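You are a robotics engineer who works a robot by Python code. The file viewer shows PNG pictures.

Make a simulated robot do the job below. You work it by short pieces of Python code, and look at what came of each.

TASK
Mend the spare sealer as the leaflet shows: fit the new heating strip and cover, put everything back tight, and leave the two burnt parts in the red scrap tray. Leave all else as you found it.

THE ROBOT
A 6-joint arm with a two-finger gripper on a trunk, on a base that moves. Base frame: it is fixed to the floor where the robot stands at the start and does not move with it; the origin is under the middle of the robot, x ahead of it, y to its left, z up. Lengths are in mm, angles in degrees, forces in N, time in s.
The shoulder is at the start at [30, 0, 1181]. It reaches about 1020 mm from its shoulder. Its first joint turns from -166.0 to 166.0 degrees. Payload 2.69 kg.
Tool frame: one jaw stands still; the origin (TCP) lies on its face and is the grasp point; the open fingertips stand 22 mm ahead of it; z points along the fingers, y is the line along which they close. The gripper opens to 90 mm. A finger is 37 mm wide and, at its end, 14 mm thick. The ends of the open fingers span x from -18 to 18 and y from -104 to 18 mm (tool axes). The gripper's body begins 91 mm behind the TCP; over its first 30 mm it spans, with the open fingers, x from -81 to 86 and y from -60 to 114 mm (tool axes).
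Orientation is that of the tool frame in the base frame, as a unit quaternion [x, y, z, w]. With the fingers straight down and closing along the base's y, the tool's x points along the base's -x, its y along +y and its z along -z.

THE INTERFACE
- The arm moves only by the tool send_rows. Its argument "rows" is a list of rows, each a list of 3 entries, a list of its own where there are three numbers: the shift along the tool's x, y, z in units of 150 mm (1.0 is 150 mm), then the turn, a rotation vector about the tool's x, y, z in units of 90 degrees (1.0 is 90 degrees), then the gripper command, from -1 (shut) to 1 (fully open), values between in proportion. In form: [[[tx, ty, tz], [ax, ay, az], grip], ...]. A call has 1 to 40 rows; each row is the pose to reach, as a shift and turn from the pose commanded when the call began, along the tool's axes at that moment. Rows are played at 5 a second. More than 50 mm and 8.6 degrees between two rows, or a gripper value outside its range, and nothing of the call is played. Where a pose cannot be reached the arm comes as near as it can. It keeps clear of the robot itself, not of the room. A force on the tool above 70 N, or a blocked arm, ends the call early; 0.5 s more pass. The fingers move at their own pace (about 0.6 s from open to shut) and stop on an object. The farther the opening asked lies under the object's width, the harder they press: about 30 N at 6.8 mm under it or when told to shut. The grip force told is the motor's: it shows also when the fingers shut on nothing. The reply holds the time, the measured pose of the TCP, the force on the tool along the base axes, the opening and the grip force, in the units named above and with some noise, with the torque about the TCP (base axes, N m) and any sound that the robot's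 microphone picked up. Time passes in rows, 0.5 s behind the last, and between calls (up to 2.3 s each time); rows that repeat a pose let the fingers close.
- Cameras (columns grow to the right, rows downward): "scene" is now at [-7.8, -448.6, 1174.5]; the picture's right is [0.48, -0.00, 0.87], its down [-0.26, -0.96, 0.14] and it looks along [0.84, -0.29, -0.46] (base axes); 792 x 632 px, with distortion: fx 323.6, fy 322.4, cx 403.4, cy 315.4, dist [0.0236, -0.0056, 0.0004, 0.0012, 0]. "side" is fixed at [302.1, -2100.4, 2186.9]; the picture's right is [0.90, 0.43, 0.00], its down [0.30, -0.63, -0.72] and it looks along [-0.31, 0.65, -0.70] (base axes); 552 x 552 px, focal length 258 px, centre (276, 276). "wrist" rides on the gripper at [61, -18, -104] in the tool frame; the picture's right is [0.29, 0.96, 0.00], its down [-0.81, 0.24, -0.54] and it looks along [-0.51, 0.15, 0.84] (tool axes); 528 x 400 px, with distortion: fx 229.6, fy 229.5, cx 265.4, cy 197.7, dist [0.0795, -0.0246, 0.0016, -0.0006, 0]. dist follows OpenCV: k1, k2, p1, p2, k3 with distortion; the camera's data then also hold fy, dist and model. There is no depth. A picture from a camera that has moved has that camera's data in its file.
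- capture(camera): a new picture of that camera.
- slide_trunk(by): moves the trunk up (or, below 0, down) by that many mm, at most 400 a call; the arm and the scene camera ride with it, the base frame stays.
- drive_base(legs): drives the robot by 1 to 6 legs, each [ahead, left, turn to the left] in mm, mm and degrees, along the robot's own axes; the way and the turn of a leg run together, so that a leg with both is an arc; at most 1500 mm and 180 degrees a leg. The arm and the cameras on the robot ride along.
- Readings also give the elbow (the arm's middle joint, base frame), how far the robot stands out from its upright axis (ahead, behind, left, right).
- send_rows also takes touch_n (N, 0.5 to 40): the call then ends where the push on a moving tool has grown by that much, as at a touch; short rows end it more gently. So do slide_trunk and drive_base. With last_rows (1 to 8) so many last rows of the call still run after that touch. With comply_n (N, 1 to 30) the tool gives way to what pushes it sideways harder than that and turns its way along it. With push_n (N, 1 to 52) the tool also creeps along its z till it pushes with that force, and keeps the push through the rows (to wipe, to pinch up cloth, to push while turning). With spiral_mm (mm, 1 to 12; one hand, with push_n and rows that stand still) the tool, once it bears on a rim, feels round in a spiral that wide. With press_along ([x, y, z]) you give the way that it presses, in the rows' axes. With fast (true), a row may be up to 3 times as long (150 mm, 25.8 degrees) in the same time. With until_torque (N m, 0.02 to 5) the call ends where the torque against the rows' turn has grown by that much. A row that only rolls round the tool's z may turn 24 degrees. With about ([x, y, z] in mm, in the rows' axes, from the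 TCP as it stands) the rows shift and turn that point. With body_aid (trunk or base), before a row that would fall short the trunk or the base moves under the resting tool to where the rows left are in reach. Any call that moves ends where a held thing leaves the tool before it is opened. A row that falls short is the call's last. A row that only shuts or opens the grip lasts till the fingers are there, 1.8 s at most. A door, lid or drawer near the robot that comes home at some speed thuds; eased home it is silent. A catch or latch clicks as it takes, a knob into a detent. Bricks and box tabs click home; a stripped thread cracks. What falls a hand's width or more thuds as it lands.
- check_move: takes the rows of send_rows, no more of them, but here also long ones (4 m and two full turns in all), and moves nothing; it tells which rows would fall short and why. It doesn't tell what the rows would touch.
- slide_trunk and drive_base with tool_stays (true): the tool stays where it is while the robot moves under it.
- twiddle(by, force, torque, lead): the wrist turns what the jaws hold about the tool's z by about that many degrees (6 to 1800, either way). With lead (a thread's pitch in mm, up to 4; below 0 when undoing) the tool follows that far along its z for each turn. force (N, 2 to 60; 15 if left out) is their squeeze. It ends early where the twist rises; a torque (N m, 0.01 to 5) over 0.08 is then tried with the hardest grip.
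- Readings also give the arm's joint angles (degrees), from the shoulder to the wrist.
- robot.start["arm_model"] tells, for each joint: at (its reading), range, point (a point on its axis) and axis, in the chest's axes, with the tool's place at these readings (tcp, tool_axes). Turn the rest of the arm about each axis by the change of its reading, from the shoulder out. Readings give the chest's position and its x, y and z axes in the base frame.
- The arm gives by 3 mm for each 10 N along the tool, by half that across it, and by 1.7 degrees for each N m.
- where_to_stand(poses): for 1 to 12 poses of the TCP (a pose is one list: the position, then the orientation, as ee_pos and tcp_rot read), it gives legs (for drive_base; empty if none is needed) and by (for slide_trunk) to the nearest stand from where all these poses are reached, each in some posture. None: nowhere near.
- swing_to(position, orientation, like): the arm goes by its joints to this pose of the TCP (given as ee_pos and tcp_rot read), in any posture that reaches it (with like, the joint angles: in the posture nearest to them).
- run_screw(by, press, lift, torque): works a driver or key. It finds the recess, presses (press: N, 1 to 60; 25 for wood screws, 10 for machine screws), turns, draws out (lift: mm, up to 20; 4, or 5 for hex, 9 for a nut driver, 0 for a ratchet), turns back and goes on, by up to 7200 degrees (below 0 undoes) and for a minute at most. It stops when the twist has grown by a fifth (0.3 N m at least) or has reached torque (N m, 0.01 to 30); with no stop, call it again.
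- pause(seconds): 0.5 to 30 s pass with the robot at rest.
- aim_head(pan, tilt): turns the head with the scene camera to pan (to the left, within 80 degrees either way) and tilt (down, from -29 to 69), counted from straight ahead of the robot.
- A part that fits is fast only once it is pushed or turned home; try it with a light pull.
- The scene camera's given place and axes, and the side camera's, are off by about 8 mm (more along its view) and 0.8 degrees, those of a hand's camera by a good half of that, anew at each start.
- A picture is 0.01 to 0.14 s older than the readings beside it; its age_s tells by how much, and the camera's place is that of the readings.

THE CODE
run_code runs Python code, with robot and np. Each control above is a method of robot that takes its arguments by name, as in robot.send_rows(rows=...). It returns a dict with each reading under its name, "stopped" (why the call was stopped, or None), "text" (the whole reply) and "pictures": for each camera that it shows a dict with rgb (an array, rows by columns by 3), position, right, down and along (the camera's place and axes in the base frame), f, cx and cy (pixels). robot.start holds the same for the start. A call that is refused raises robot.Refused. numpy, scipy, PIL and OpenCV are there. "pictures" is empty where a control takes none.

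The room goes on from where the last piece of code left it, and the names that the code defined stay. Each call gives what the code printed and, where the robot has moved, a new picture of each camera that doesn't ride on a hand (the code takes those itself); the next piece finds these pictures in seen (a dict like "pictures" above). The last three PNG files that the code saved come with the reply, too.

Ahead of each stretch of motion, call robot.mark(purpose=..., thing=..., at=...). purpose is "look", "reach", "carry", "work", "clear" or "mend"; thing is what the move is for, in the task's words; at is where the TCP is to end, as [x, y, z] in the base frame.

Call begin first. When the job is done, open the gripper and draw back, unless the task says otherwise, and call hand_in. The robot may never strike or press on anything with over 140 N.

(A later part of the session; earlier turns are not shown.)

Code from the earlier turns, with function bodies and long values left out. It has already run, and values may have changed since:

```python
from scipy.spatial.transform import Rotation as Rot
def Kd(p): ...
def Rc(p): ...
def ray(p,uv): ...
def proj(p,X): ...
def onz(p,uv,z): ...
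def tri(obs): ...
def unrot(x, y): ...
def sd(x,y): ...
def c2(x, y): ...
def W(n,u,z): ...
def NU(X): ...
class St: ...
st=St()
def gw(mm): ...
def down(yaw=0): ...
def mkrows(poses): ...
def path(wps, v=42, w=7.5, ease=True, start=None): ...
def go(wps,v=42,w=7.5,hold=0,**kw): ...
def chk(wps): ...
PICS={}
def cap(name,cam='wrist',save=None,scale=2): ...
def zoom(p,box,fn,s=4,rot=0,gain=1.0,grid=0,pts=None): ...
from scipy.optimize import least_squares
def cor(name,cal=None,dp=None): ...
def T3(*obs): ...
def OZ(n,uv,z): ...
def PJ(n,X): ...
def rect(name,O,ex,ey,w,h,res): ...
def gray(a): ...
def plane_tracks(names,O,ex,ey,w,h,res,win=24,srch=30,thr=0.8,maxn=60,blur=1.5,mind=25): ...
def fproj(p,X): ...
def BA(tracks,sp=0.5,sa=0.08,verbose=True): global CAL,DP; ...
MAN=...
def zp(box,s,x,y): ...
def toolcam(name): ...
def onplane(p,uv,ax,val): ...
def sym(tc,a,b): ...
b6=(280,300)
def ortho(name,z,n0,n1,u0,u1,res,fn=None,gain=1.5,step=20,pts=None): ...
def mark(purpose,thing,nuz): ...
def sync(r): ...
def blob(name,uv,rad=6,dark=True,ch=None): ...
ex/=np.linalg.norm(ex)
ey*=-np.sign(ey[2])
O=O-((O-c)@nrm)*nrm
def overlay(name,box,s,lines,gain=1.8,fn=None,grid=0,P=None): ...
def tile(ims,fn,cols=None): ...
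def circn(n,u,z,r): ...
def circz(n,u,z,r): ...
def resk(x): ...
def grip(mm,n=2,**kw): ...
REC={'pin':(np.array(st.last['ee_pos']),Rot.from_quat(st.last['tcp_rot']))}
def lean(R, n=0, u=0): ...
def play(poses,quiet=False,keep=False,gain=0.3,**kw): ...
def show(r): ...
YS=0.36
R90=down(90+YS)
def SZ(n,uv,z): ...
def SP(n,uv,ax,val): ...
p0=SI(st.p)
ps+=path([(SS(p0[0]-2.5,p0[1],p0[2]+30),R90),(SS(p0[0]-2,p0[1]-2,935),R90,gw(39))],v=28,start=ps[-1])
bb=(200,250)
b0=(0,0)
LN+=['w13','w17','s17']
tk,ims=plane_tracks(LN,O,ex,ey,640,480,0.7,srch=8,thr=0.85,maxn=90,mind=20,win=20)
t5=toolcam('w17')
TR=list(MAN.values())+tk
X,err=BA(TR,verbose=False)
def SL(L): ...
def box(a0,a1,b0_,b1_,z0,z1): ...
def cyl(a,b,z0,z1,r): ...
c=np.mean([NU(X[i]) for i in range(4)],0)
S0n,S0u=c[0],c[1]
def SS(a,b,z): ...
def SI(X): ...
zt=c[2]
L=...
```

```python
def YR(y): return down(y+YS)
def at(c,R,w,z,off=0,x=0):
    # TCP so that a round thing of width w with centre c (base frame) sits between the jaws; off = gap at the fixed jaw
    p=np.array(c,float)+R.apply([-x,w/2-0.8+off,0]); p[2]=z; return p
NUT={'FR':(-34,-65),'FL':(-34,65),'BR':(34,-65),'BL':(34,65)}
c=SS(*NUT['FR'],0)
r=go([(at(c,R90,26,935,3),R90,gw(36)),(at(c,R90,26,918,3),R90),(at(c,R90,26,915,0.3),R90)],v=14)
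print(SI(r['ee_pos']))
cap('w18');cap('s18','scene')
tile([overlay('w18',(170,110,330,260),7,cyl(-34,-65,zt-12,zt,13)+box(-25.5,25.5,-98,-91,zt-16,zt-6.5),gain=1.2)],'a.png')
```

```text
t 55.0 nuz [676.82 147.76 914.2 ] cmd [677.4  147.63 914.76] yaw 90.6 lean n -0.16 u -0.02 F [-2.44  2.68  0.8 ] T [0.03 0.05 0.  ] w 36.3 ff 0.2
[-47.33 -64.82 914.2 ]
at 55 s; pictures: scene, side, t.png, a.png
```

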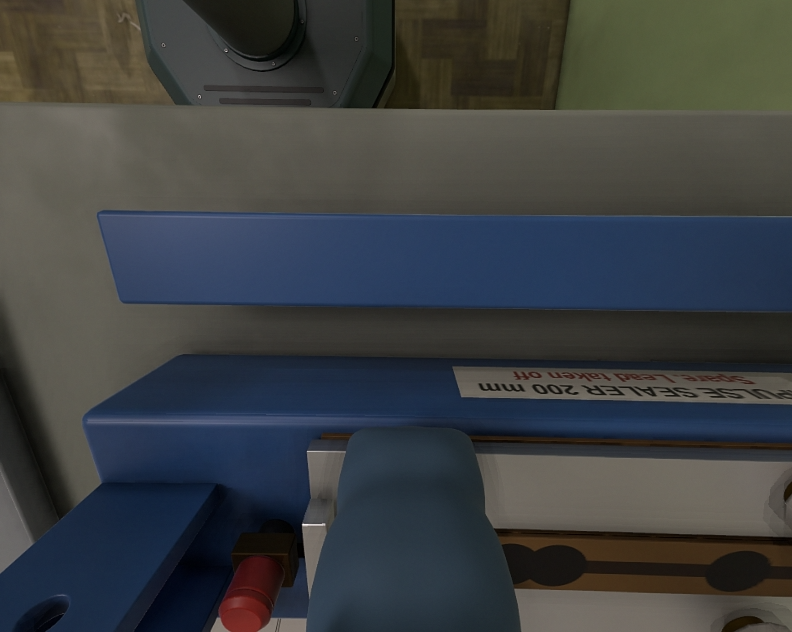

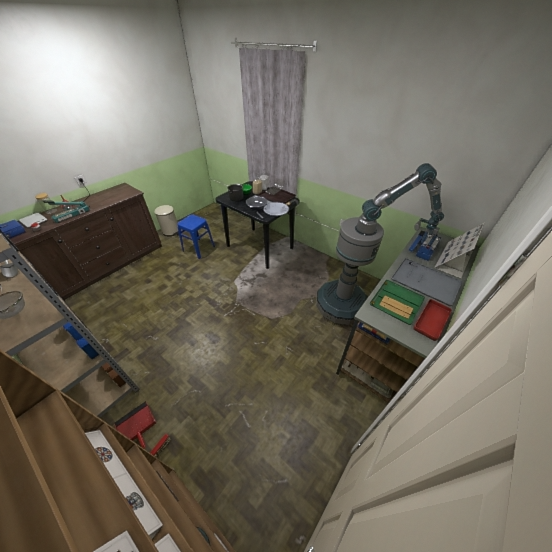

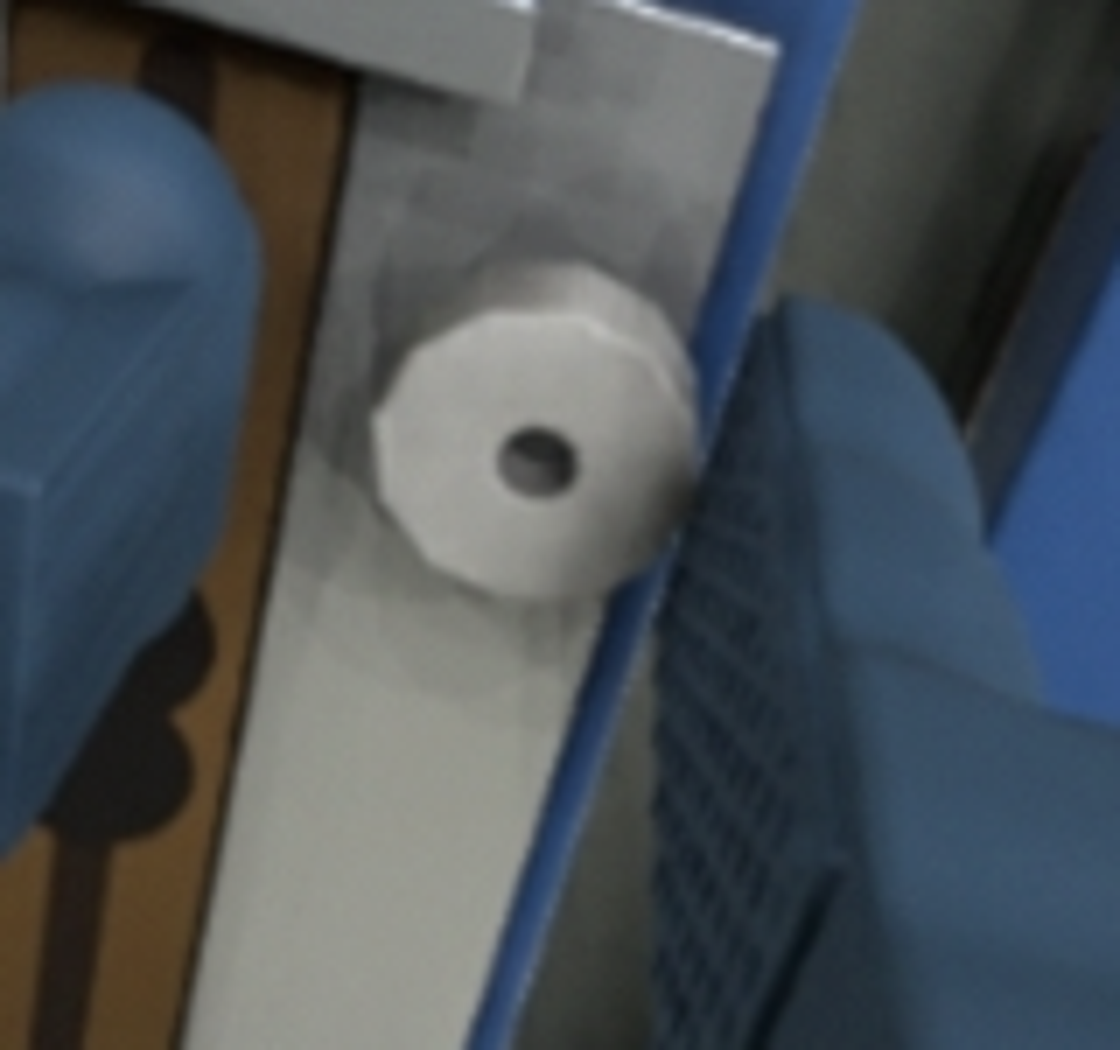

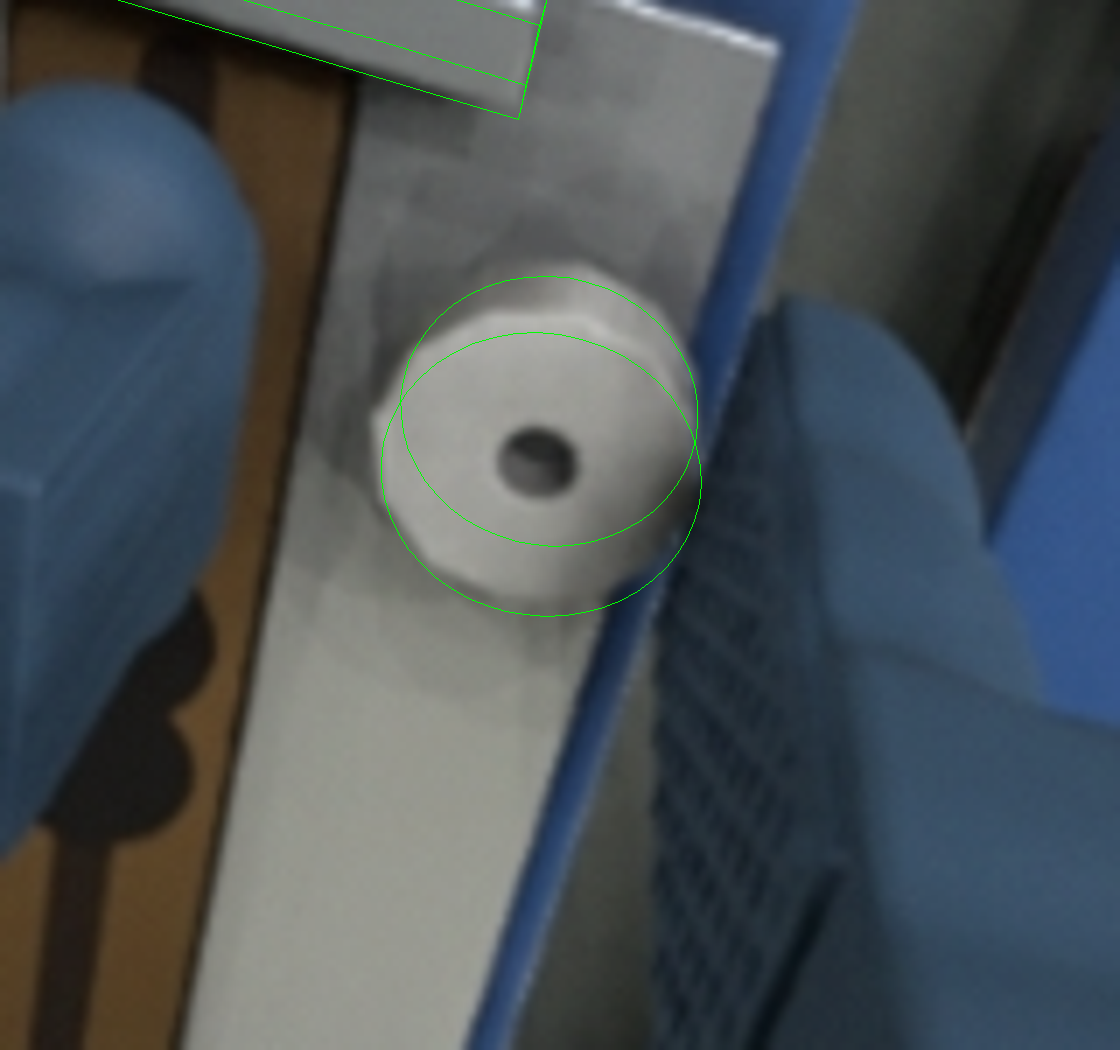

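```python
for k in('frameFR','brRF_out','redR','burn'): print(k,PJ('s18',NU(X[list(MAN).index(k)])))
zoom(PICS['s18'],(200,420,400,632),'a.png',s=5,gain=1.6,grid=10,pts=np.vstack([PJ('s18',NU(X[list(MAN).index(k)])) for k in('frameFR','brRF_out','redR','burn')]))
mark('work','white nut, front right',NU(at(c,R90,26,915)))
r=play([(at(c,R90,26,915.6,0.6),R90,gw(18))]*3,keep=True)
print(SI(r['ee_pos']))
cap('w19');cap('s19','scene')
overlay('w19',(170,110,330,260),7,cyl(-34,-65,zt-12,zt,13)+box(-25.5,25.5,-98,-91,zt-16,zt-6.5),gain=1.2,fn='b.png')
```

```text
frameFR [[305.95 450.51]]
brRF_out [[300.95 523.38]]
redR [[242.97 613.87]]
burn [[736.25 571.32]]
t 55.8 nuz [676.39 147.03 915.8 ] cmd [677.35 147.58 915.6 ] yaw 90.4 lean n -0.07 u -0.09 F [-3.13  0.54  0.9 ] T [0.06 0.09 0.  ] w 16.2 ff 0.0
   >> mean force: [-3.3, 1.87, 2.28]
[-47.76 -65.54 915.8 ]
at 56 s; pictures: scene, side, a.png, t.png, b.png
```

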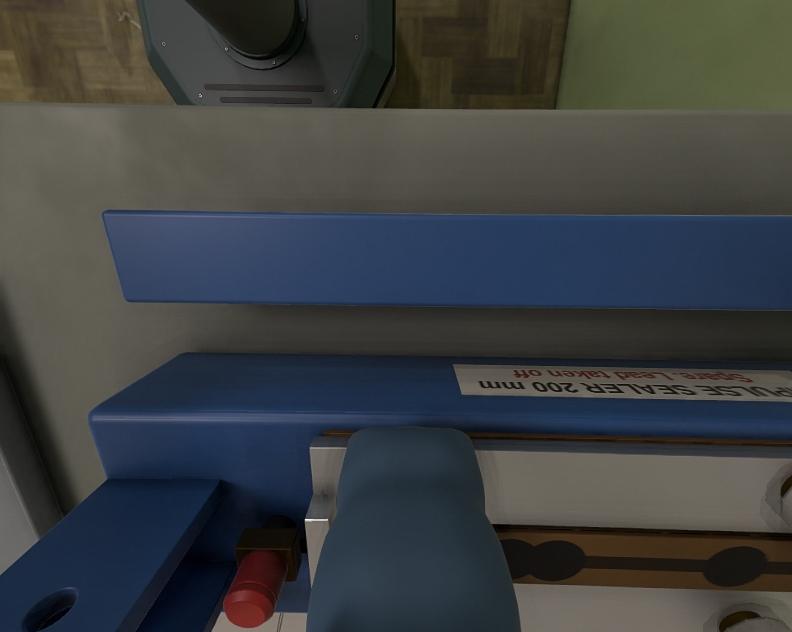

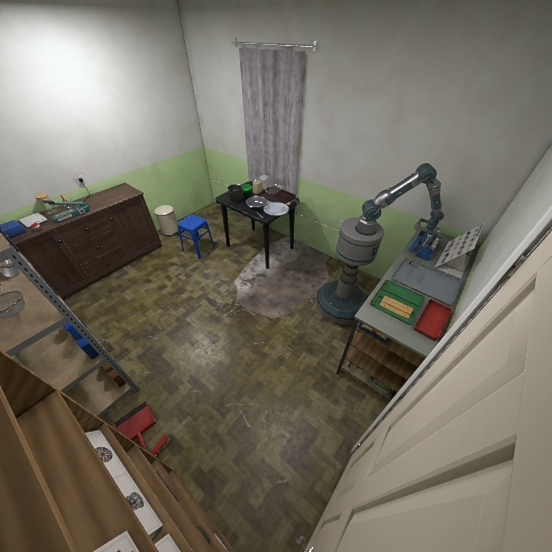

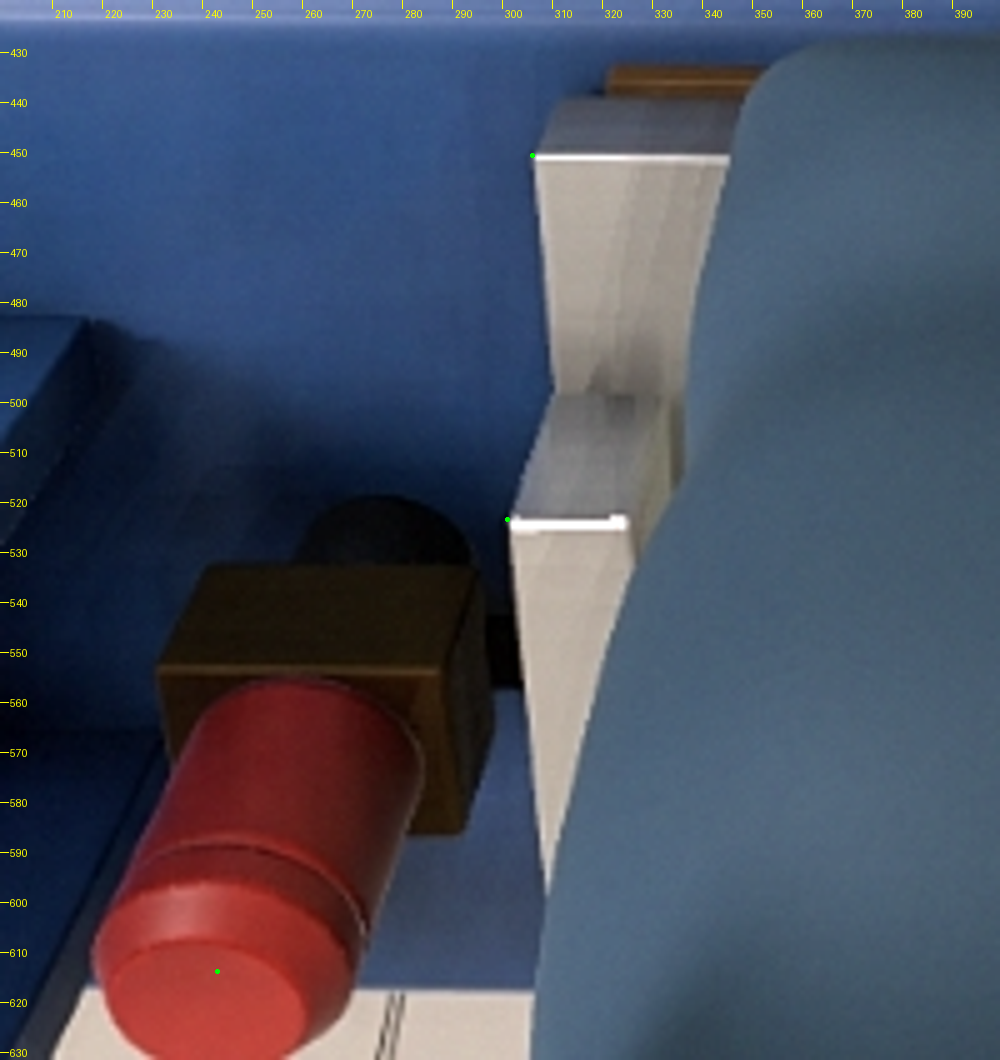

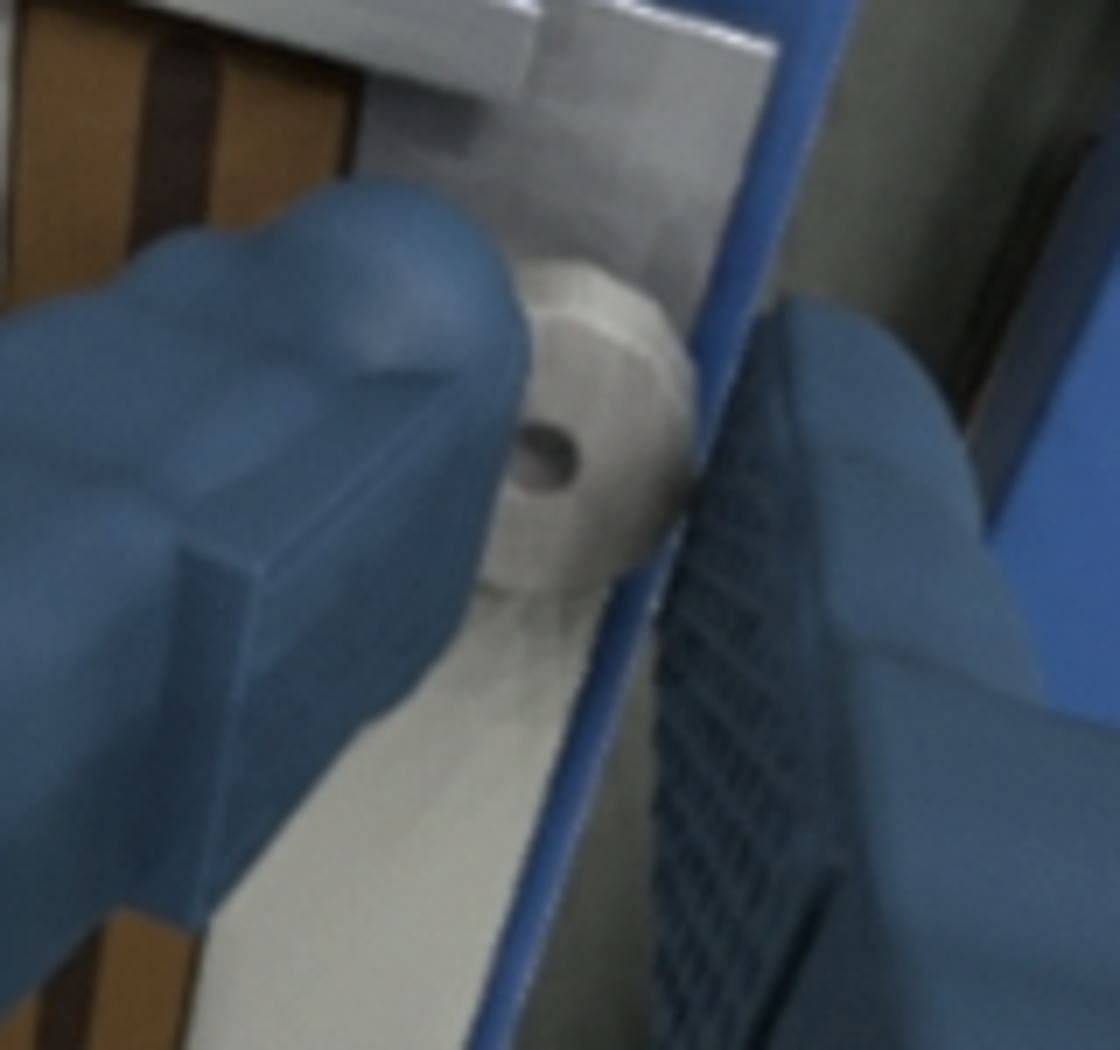

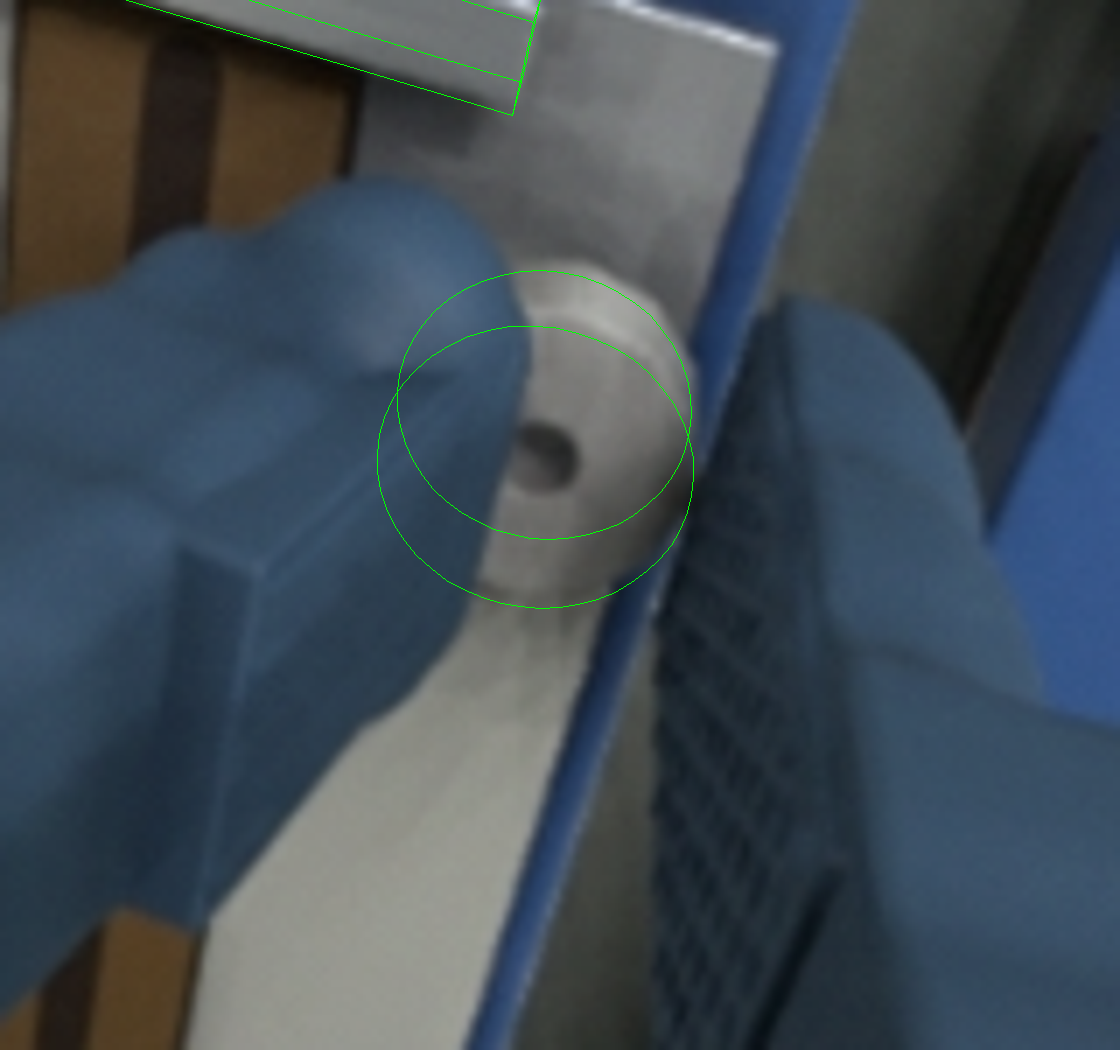

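```python
names=['w2','w10','w9','w17','w13','w7','w19']
ims=[zoom(PICS[n],(100,100,260,250),'/tmp/t.png',s=4,gain=2.0,grid=10) for n in names]
tile(ims[:6],'a.png',cols=3)
zoom(PICS['w19'],(160,120,290,260),'b.png',s=9,gain=2.2,grid=10)
zoom(PICS['w7'],(160,120,290,260),'c.png',s=9,gain=1.6,grid=10)
```

```text
at 56 s; pictures: a.png, b.png, c.png
```

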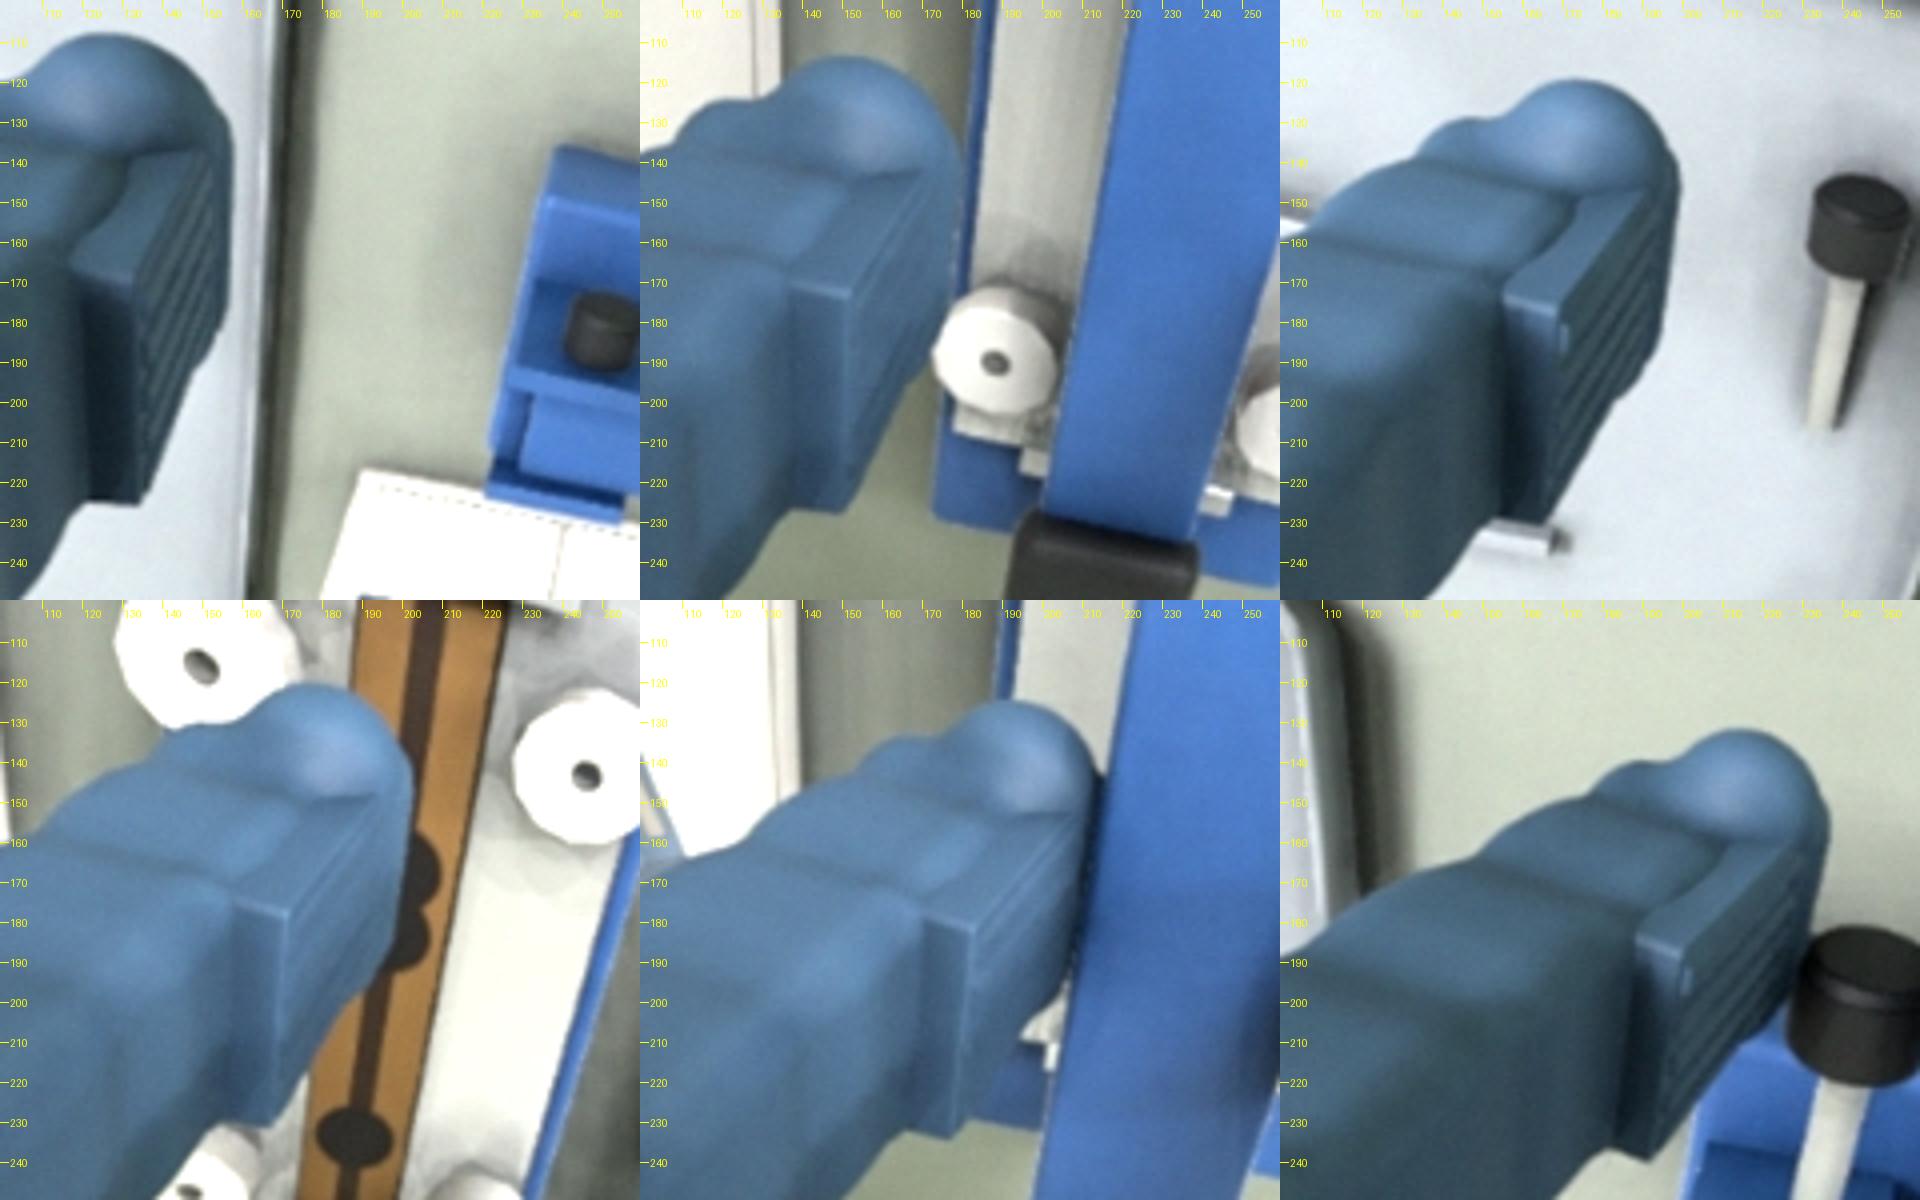

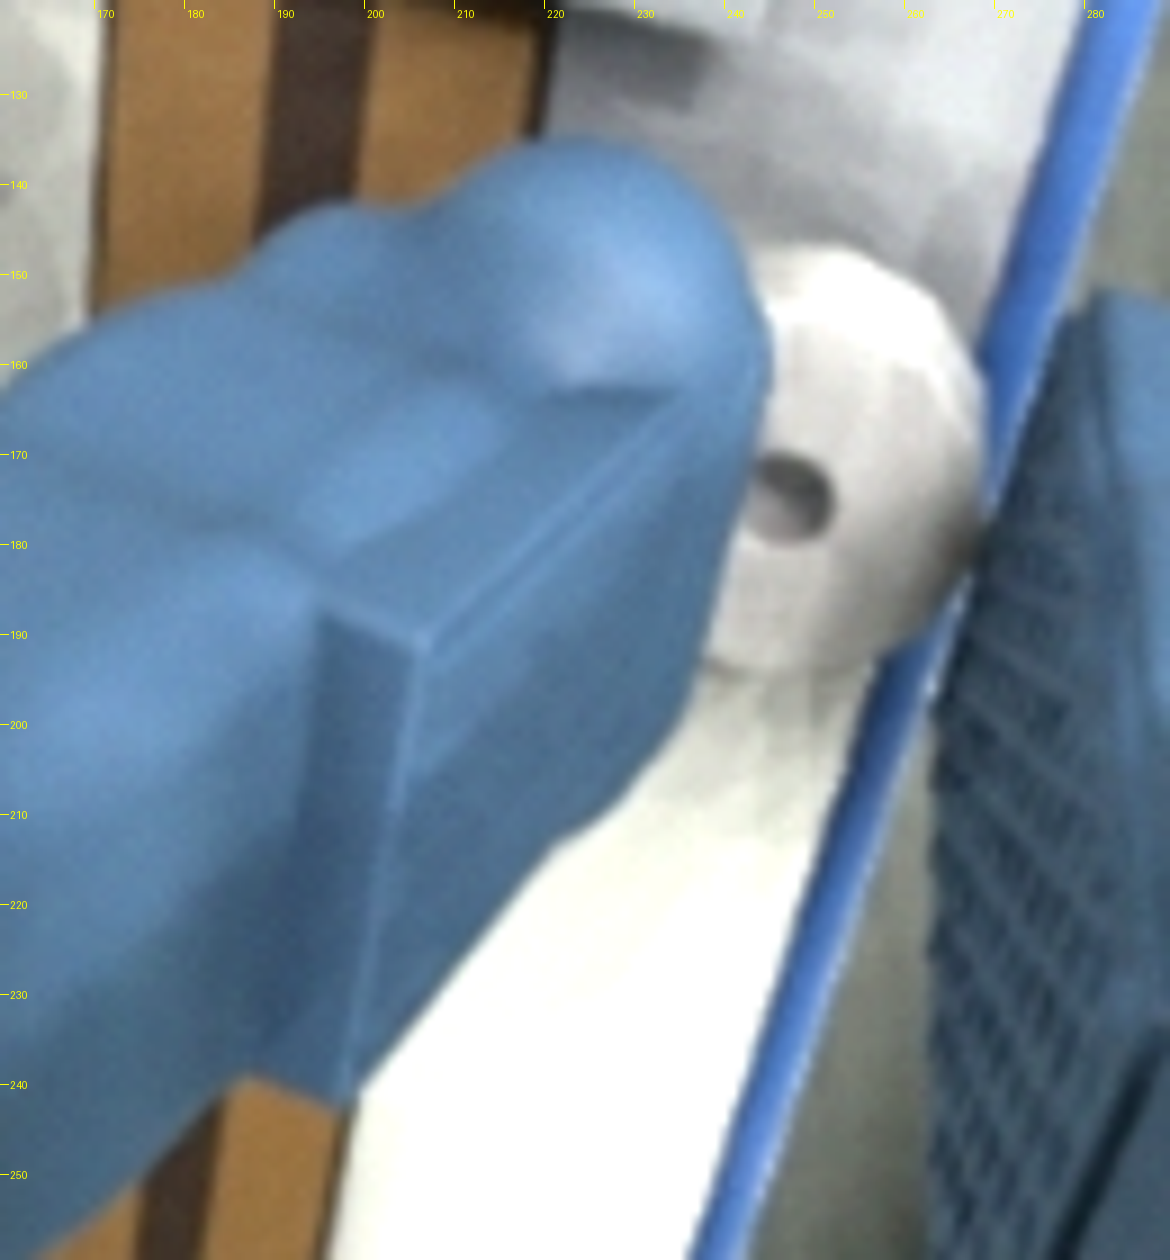

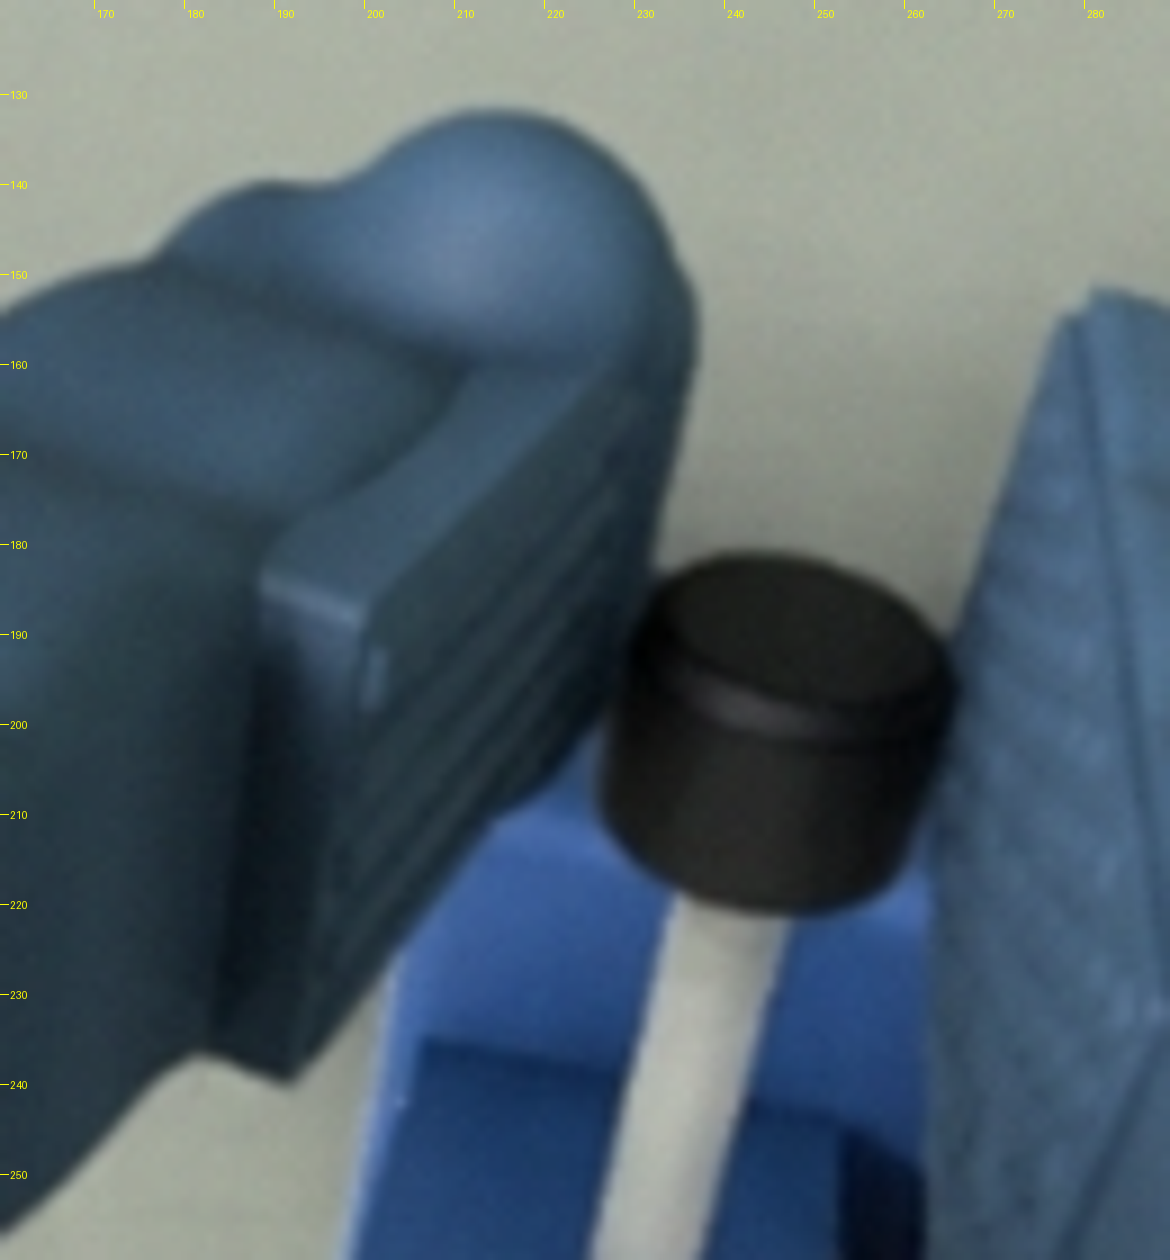

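```python
tc=toolcam('w17')
bt=(100,100);bz=(160,120)
def tq(col,row,x,y): return zp(bt,4,x-640*col,y-600*row)
D={ # opening: (near base corner, far base corner, outline points of the tip)
89.9:((59.5,163),(72.5,224),[(0,96.5),(22,91),(45,97),(65,115)]),
59.4:(tq(0,0,133,276),tq(0,0,140,504),[tq(0,0,*q) for q in [(45,58),(105,33),(170,52),(210,95)]]),
49.9:(tq(1,0,850,291),tq(1,0,842,514),[tq(1,0,*q) for q in [(790,80),(848,56),(910,75),(942,115)]]),
39.9:(tq(2,0,1558,310),tq(2,0,1545,525),[tq(2,0,*q) for q in [(1520,103),(1577,79),(1635,98),(1663,135)]]),
31.4:(tq(1,1,972,922),tq(1,1,953,1140),[tq(1,1,*q) for q in [(955,725),(1010,700),(1065,718),(1093,755)]]),
20.5:(zp(bz,9,366,617),zp(bz,9,292,1088),[zp(bz,9,*q) for q in [(385,150),(490,107),(600,145),(660,215)]]),
16.2:(zp(bz,9,425,643),zp(bz,9,345,1110),[zp(bz,9,*q) for q in [(470,175),(580,135),(690,180),(740,245)]]),
}
ws=list(D)
def rot2(v,a): c,s=np.cos(a),np.sin(a); return np.array([c*v[0]-s*v[1],s*v[0]+c*v[1]])
def fres(x):
    py,pz,h,by,bz_,ty,tz,L,rr=x[:9]; ang=np.r_[x[9:12],0,x[12:]]; out=[]
    for w,a in zip(ws,ang):
        q=np.array([py,pz])+rot2([by-py,bz_-pz],a)
        out+=list((fproj(tc,np.array([[h,*q],[-h,*q]]))-np.array(D[w][:2])).ravel())
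        t=np.array([py,pz])+rot2([ty-py,tz-pz],a); C=np.array([L,*t])
        for uv in D[w][2]:
            o,v=ray(tc,uv); d=C-o; out.append((np.linalg.norm(d-(d@v)*v)-rr)*2)
    out.append((L+rr-18.5)*1.0)
    return np.array(out)
o=least_squares(fres,[-46,-91,13.6,-42,-25,-48,8,10,8.5,.5,.2,.1,-.1,-.2,-.25]); print(o.x,np.abs(o.fun).mean())
py,pz,h,by,bz_,ty,tz,L,rr=o.x[:9]; ang=np.r_[o.x[9:12],0,o.x[12:]]
for w,a in zip(ws,ang):
    t=np.array([py,pz])+rot2([ty-py,tz-pz],a); q=np.array([py,pz])+rot2([by-py,bz_-pz],a)
    print(w,'angle %.1f'%np.degrees(a),'tip centre',t,'inner y %.1f lowest z %.1f'%(t[0]+rr,t[1]+rr),'pad base',q)
print(sym(tc,zp(bz,9,772,370),zp(bz,9,690,700)), sym(tc,zp(bz,9,690,385),zp(bz,9,560,850)))
```

```text
[-46.17 -84.14  13.34 -41.04 -25.2  -51.61  19.91   8.57  10.21   0.53   0.2    0.1   -0.09  -0.2   -0.25] 0.3088275077996145
89.9 angle 30.5 tip centre [-103.68    2.74] inner y -93.5 lowest z 12.9 pad base [-71.67 -30.76]
59.4 angle 11.6 tip centre [-72.38  16.7 ] inner y -62.2 lowest z 26.9 pad base [-52.97 -25.37]
49.9 angle 5.7 tip centre [-61.93  18.85] inner y -51.7 lowest z 29.1 pad base [-46.93 -24.98]
39.9 angle 0.0 tip centre [-51.61  19.91] inner y -41.4 lowest z 30.1 pad base [-41.04 -25.2 ]
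31.4 angle -5.0 tip centre [-42.6   19.99] inner y -32.4 lowest z 30.2 pad base [-35.97 -25.86]
20.5 angle -11.4 tip centre [-30.89  18.93] inner y -20.7 lowest z 29.1 pad base [-29.47 -27.38]
16.2 angle -14.1 tip centre [-26.06  18.09] inner y -15.9 lowest z 28.3 pad base [-26.82 -28.23]
(array([ 11.71, -14.73,   9.79]), array([-11.71, -14.5 ,   9.78])) (array([ 15.53, -19.03,  -3.1 ]), array([-15.53, -20.09,  -3.1 ]))
at 56 s; pictures: none, as the robot has not moved
```

```python
def at(c,R,w,z,off=0,x=0):
    p=np.array(c,float)+R.apply([-x,w/2+off,0]); p[2]=z; return p
WN=26.0; ZG=907.3
mark('mend','white nut, front right',NU(at(c,YR(66),WN,ZG,0,7)))
ps=[(at(c,R90,WN,915.6,2.0),R90,gw(28)),(at(c,R90,WN,915.6,3),R90,gw(34))]
ps+=[(at(c,YR(y),WN,z,3,x),YR(y),gw(34)) for y,z,x in [(82,915,2.5),(74,913,5),(68,910,7),(66,ZG,7)]]
ps+=[(at(c,YR(66),WN,ZG,0.8,7),YR(66),gw(34))]
r=play(ps,touch_n=8)
cap('w20')
if not r['stopped']:
    r=play([(at(c,YR(66),WN,ZG,0.0,7),YR(66),gw(15))]*3,keep=True)
print(SI(r['ee_pos']))
cap('w21');cap('s21','scene')
L=cyl(-34,-65,zt-12,zt,13.4)+box(-25.5,25.5,-98,-91,zt-16,zt-6.5)
tile([overlay(n,(170,90,330,250),5,L,gain=1.3) for n in('w20','w21')],'b.png')
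```

```text
t 56.7 nuz [676.02 146.83 915.5 ] cmd [676.02 147.57 915.6 ] yaw 90.4 lean n -0.14 u -0.18 F [0.19 0.05 0.1 ] T [0.01 0.03 0.01] w 33.8 ff 0.0
   >> stopped in row 2: the force on the tool changed by as much as was asked; the commanded pose now lies on the row's line, as far along as the tool got
[-48.13 -65.74 915.5 ]
at 57 s; pictures: scene, side, t.png, b.png
```

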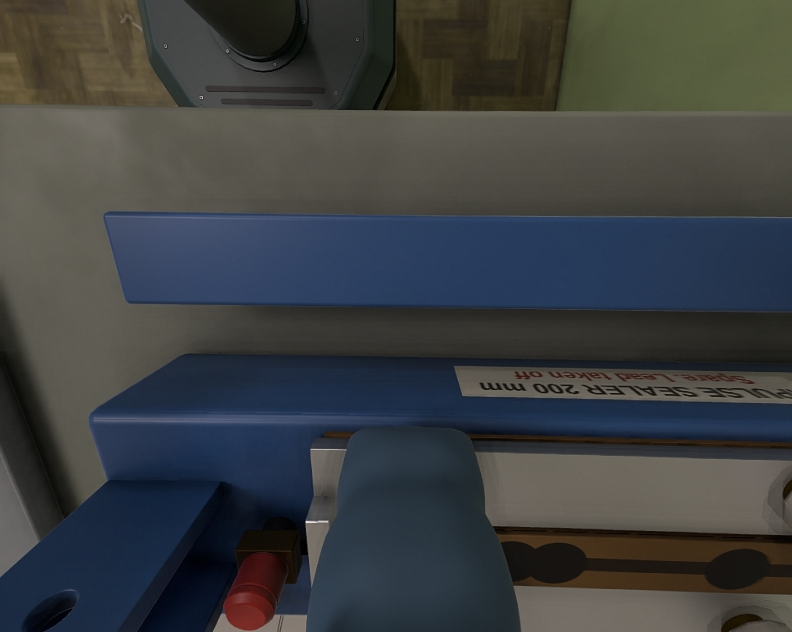

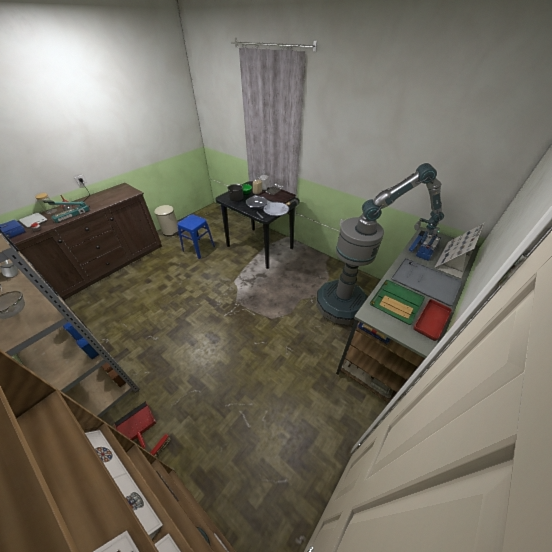

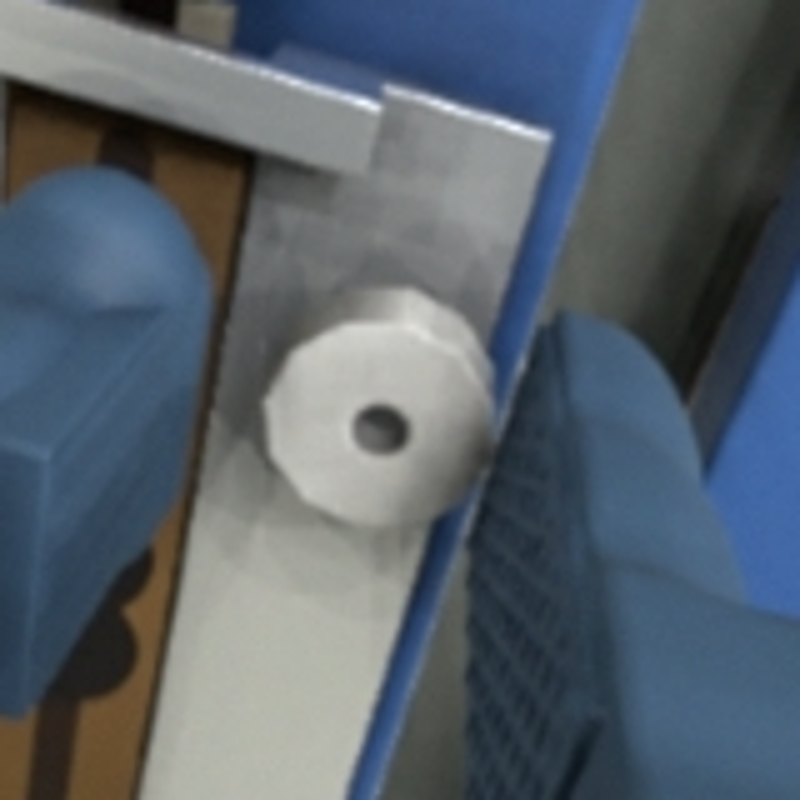

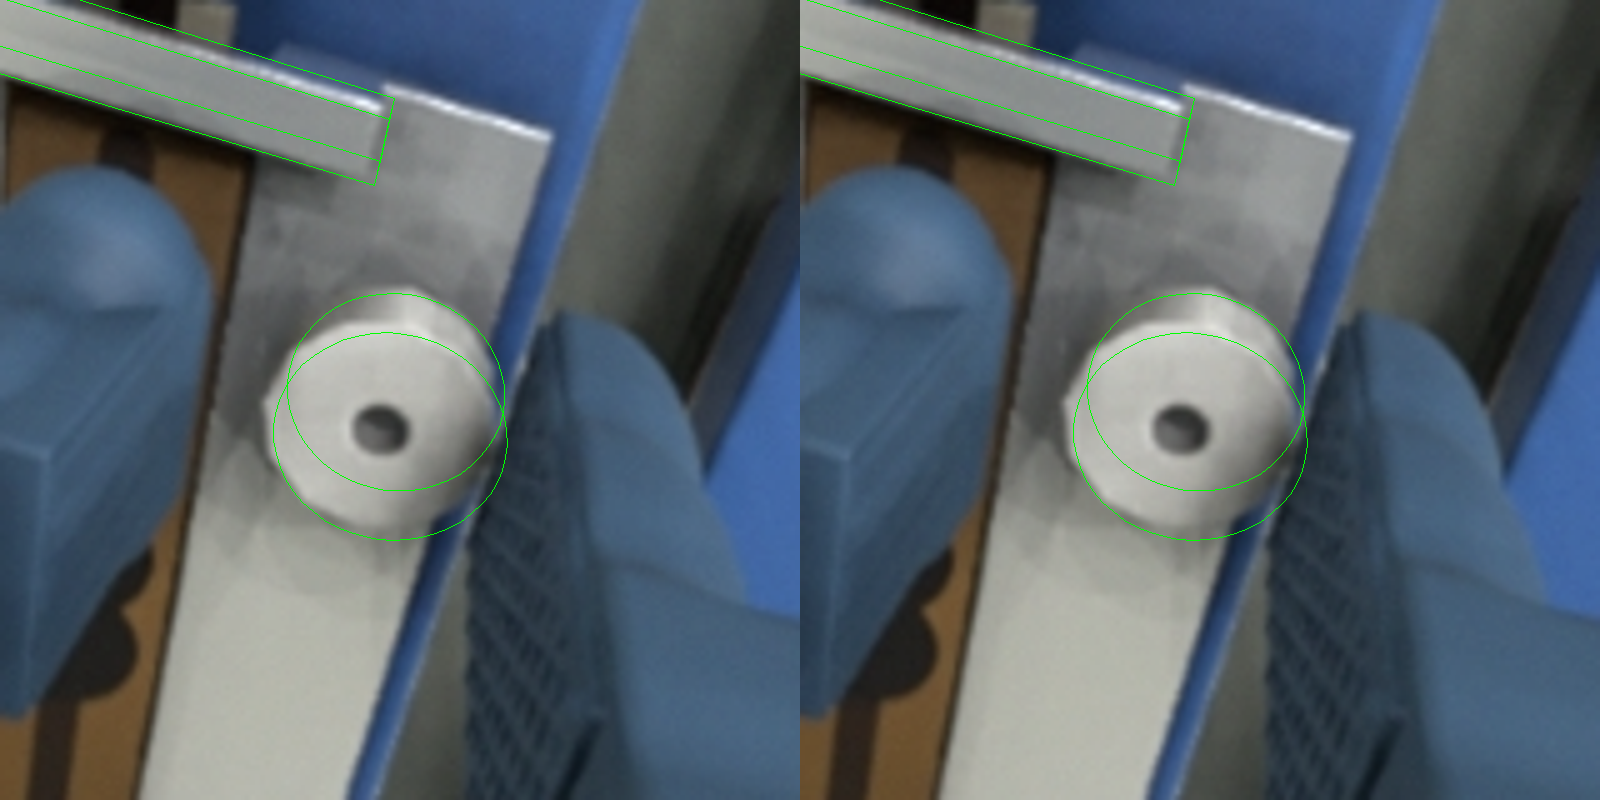

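```python
ps=[(at(c,YR(y),WN,z,3,x),YR(y),gw(34)) for y,z,x in [(83,915,2.5),(75,913,5),(69,910,7),(66,ZG,7)]]
ps+=[(at(c,YR(66),WN,ZG,0.8,7),YR(66),gw(34))]
r=play(ps,touch_n=8)
cap('w20')
if not r['stopped']:
    mark('work','white nut, front right',NU(at(c,YR(164),WN,ZG,0,7)))
    r=play([(at(c,YR(66),WN,ZG,0.0,7),YR(66),gw(15))]*3,keep=True)
print(SI(r['ee_pos']))
cap('w21');cap('s21','scene')
tile([overlay(n,(170,90,330,250),5,L,gain=1.3) for n in('w20','w21')],'b.png')
```

```text
t 58.0 nuz [679.87 159.18 907.6 ] cmd [680.18 159.48 907.39] yaw 66.4 lean n -0.34 u -0.14 F [-0.73 -0.39 -0.1 ] T [ 0.01 -0.02  0.03] w 33.8 ff 0.1
t 58.8 nuz [682.23 159.27 906.5 ] cmd [681.04 159.29 907.3 ] yaw 66.4 lean n -0.09 u -0.07 F [-2.94  1.    0.8 ] T [0.03 0.22 0.05] w 25.5 ff 29.7
   >> mean force: [-1.87, 1.61, -0.54]
[-41.85 -53.34 906.5 ]
at 59 s; pictures: scene, side, t.png, b.png
```

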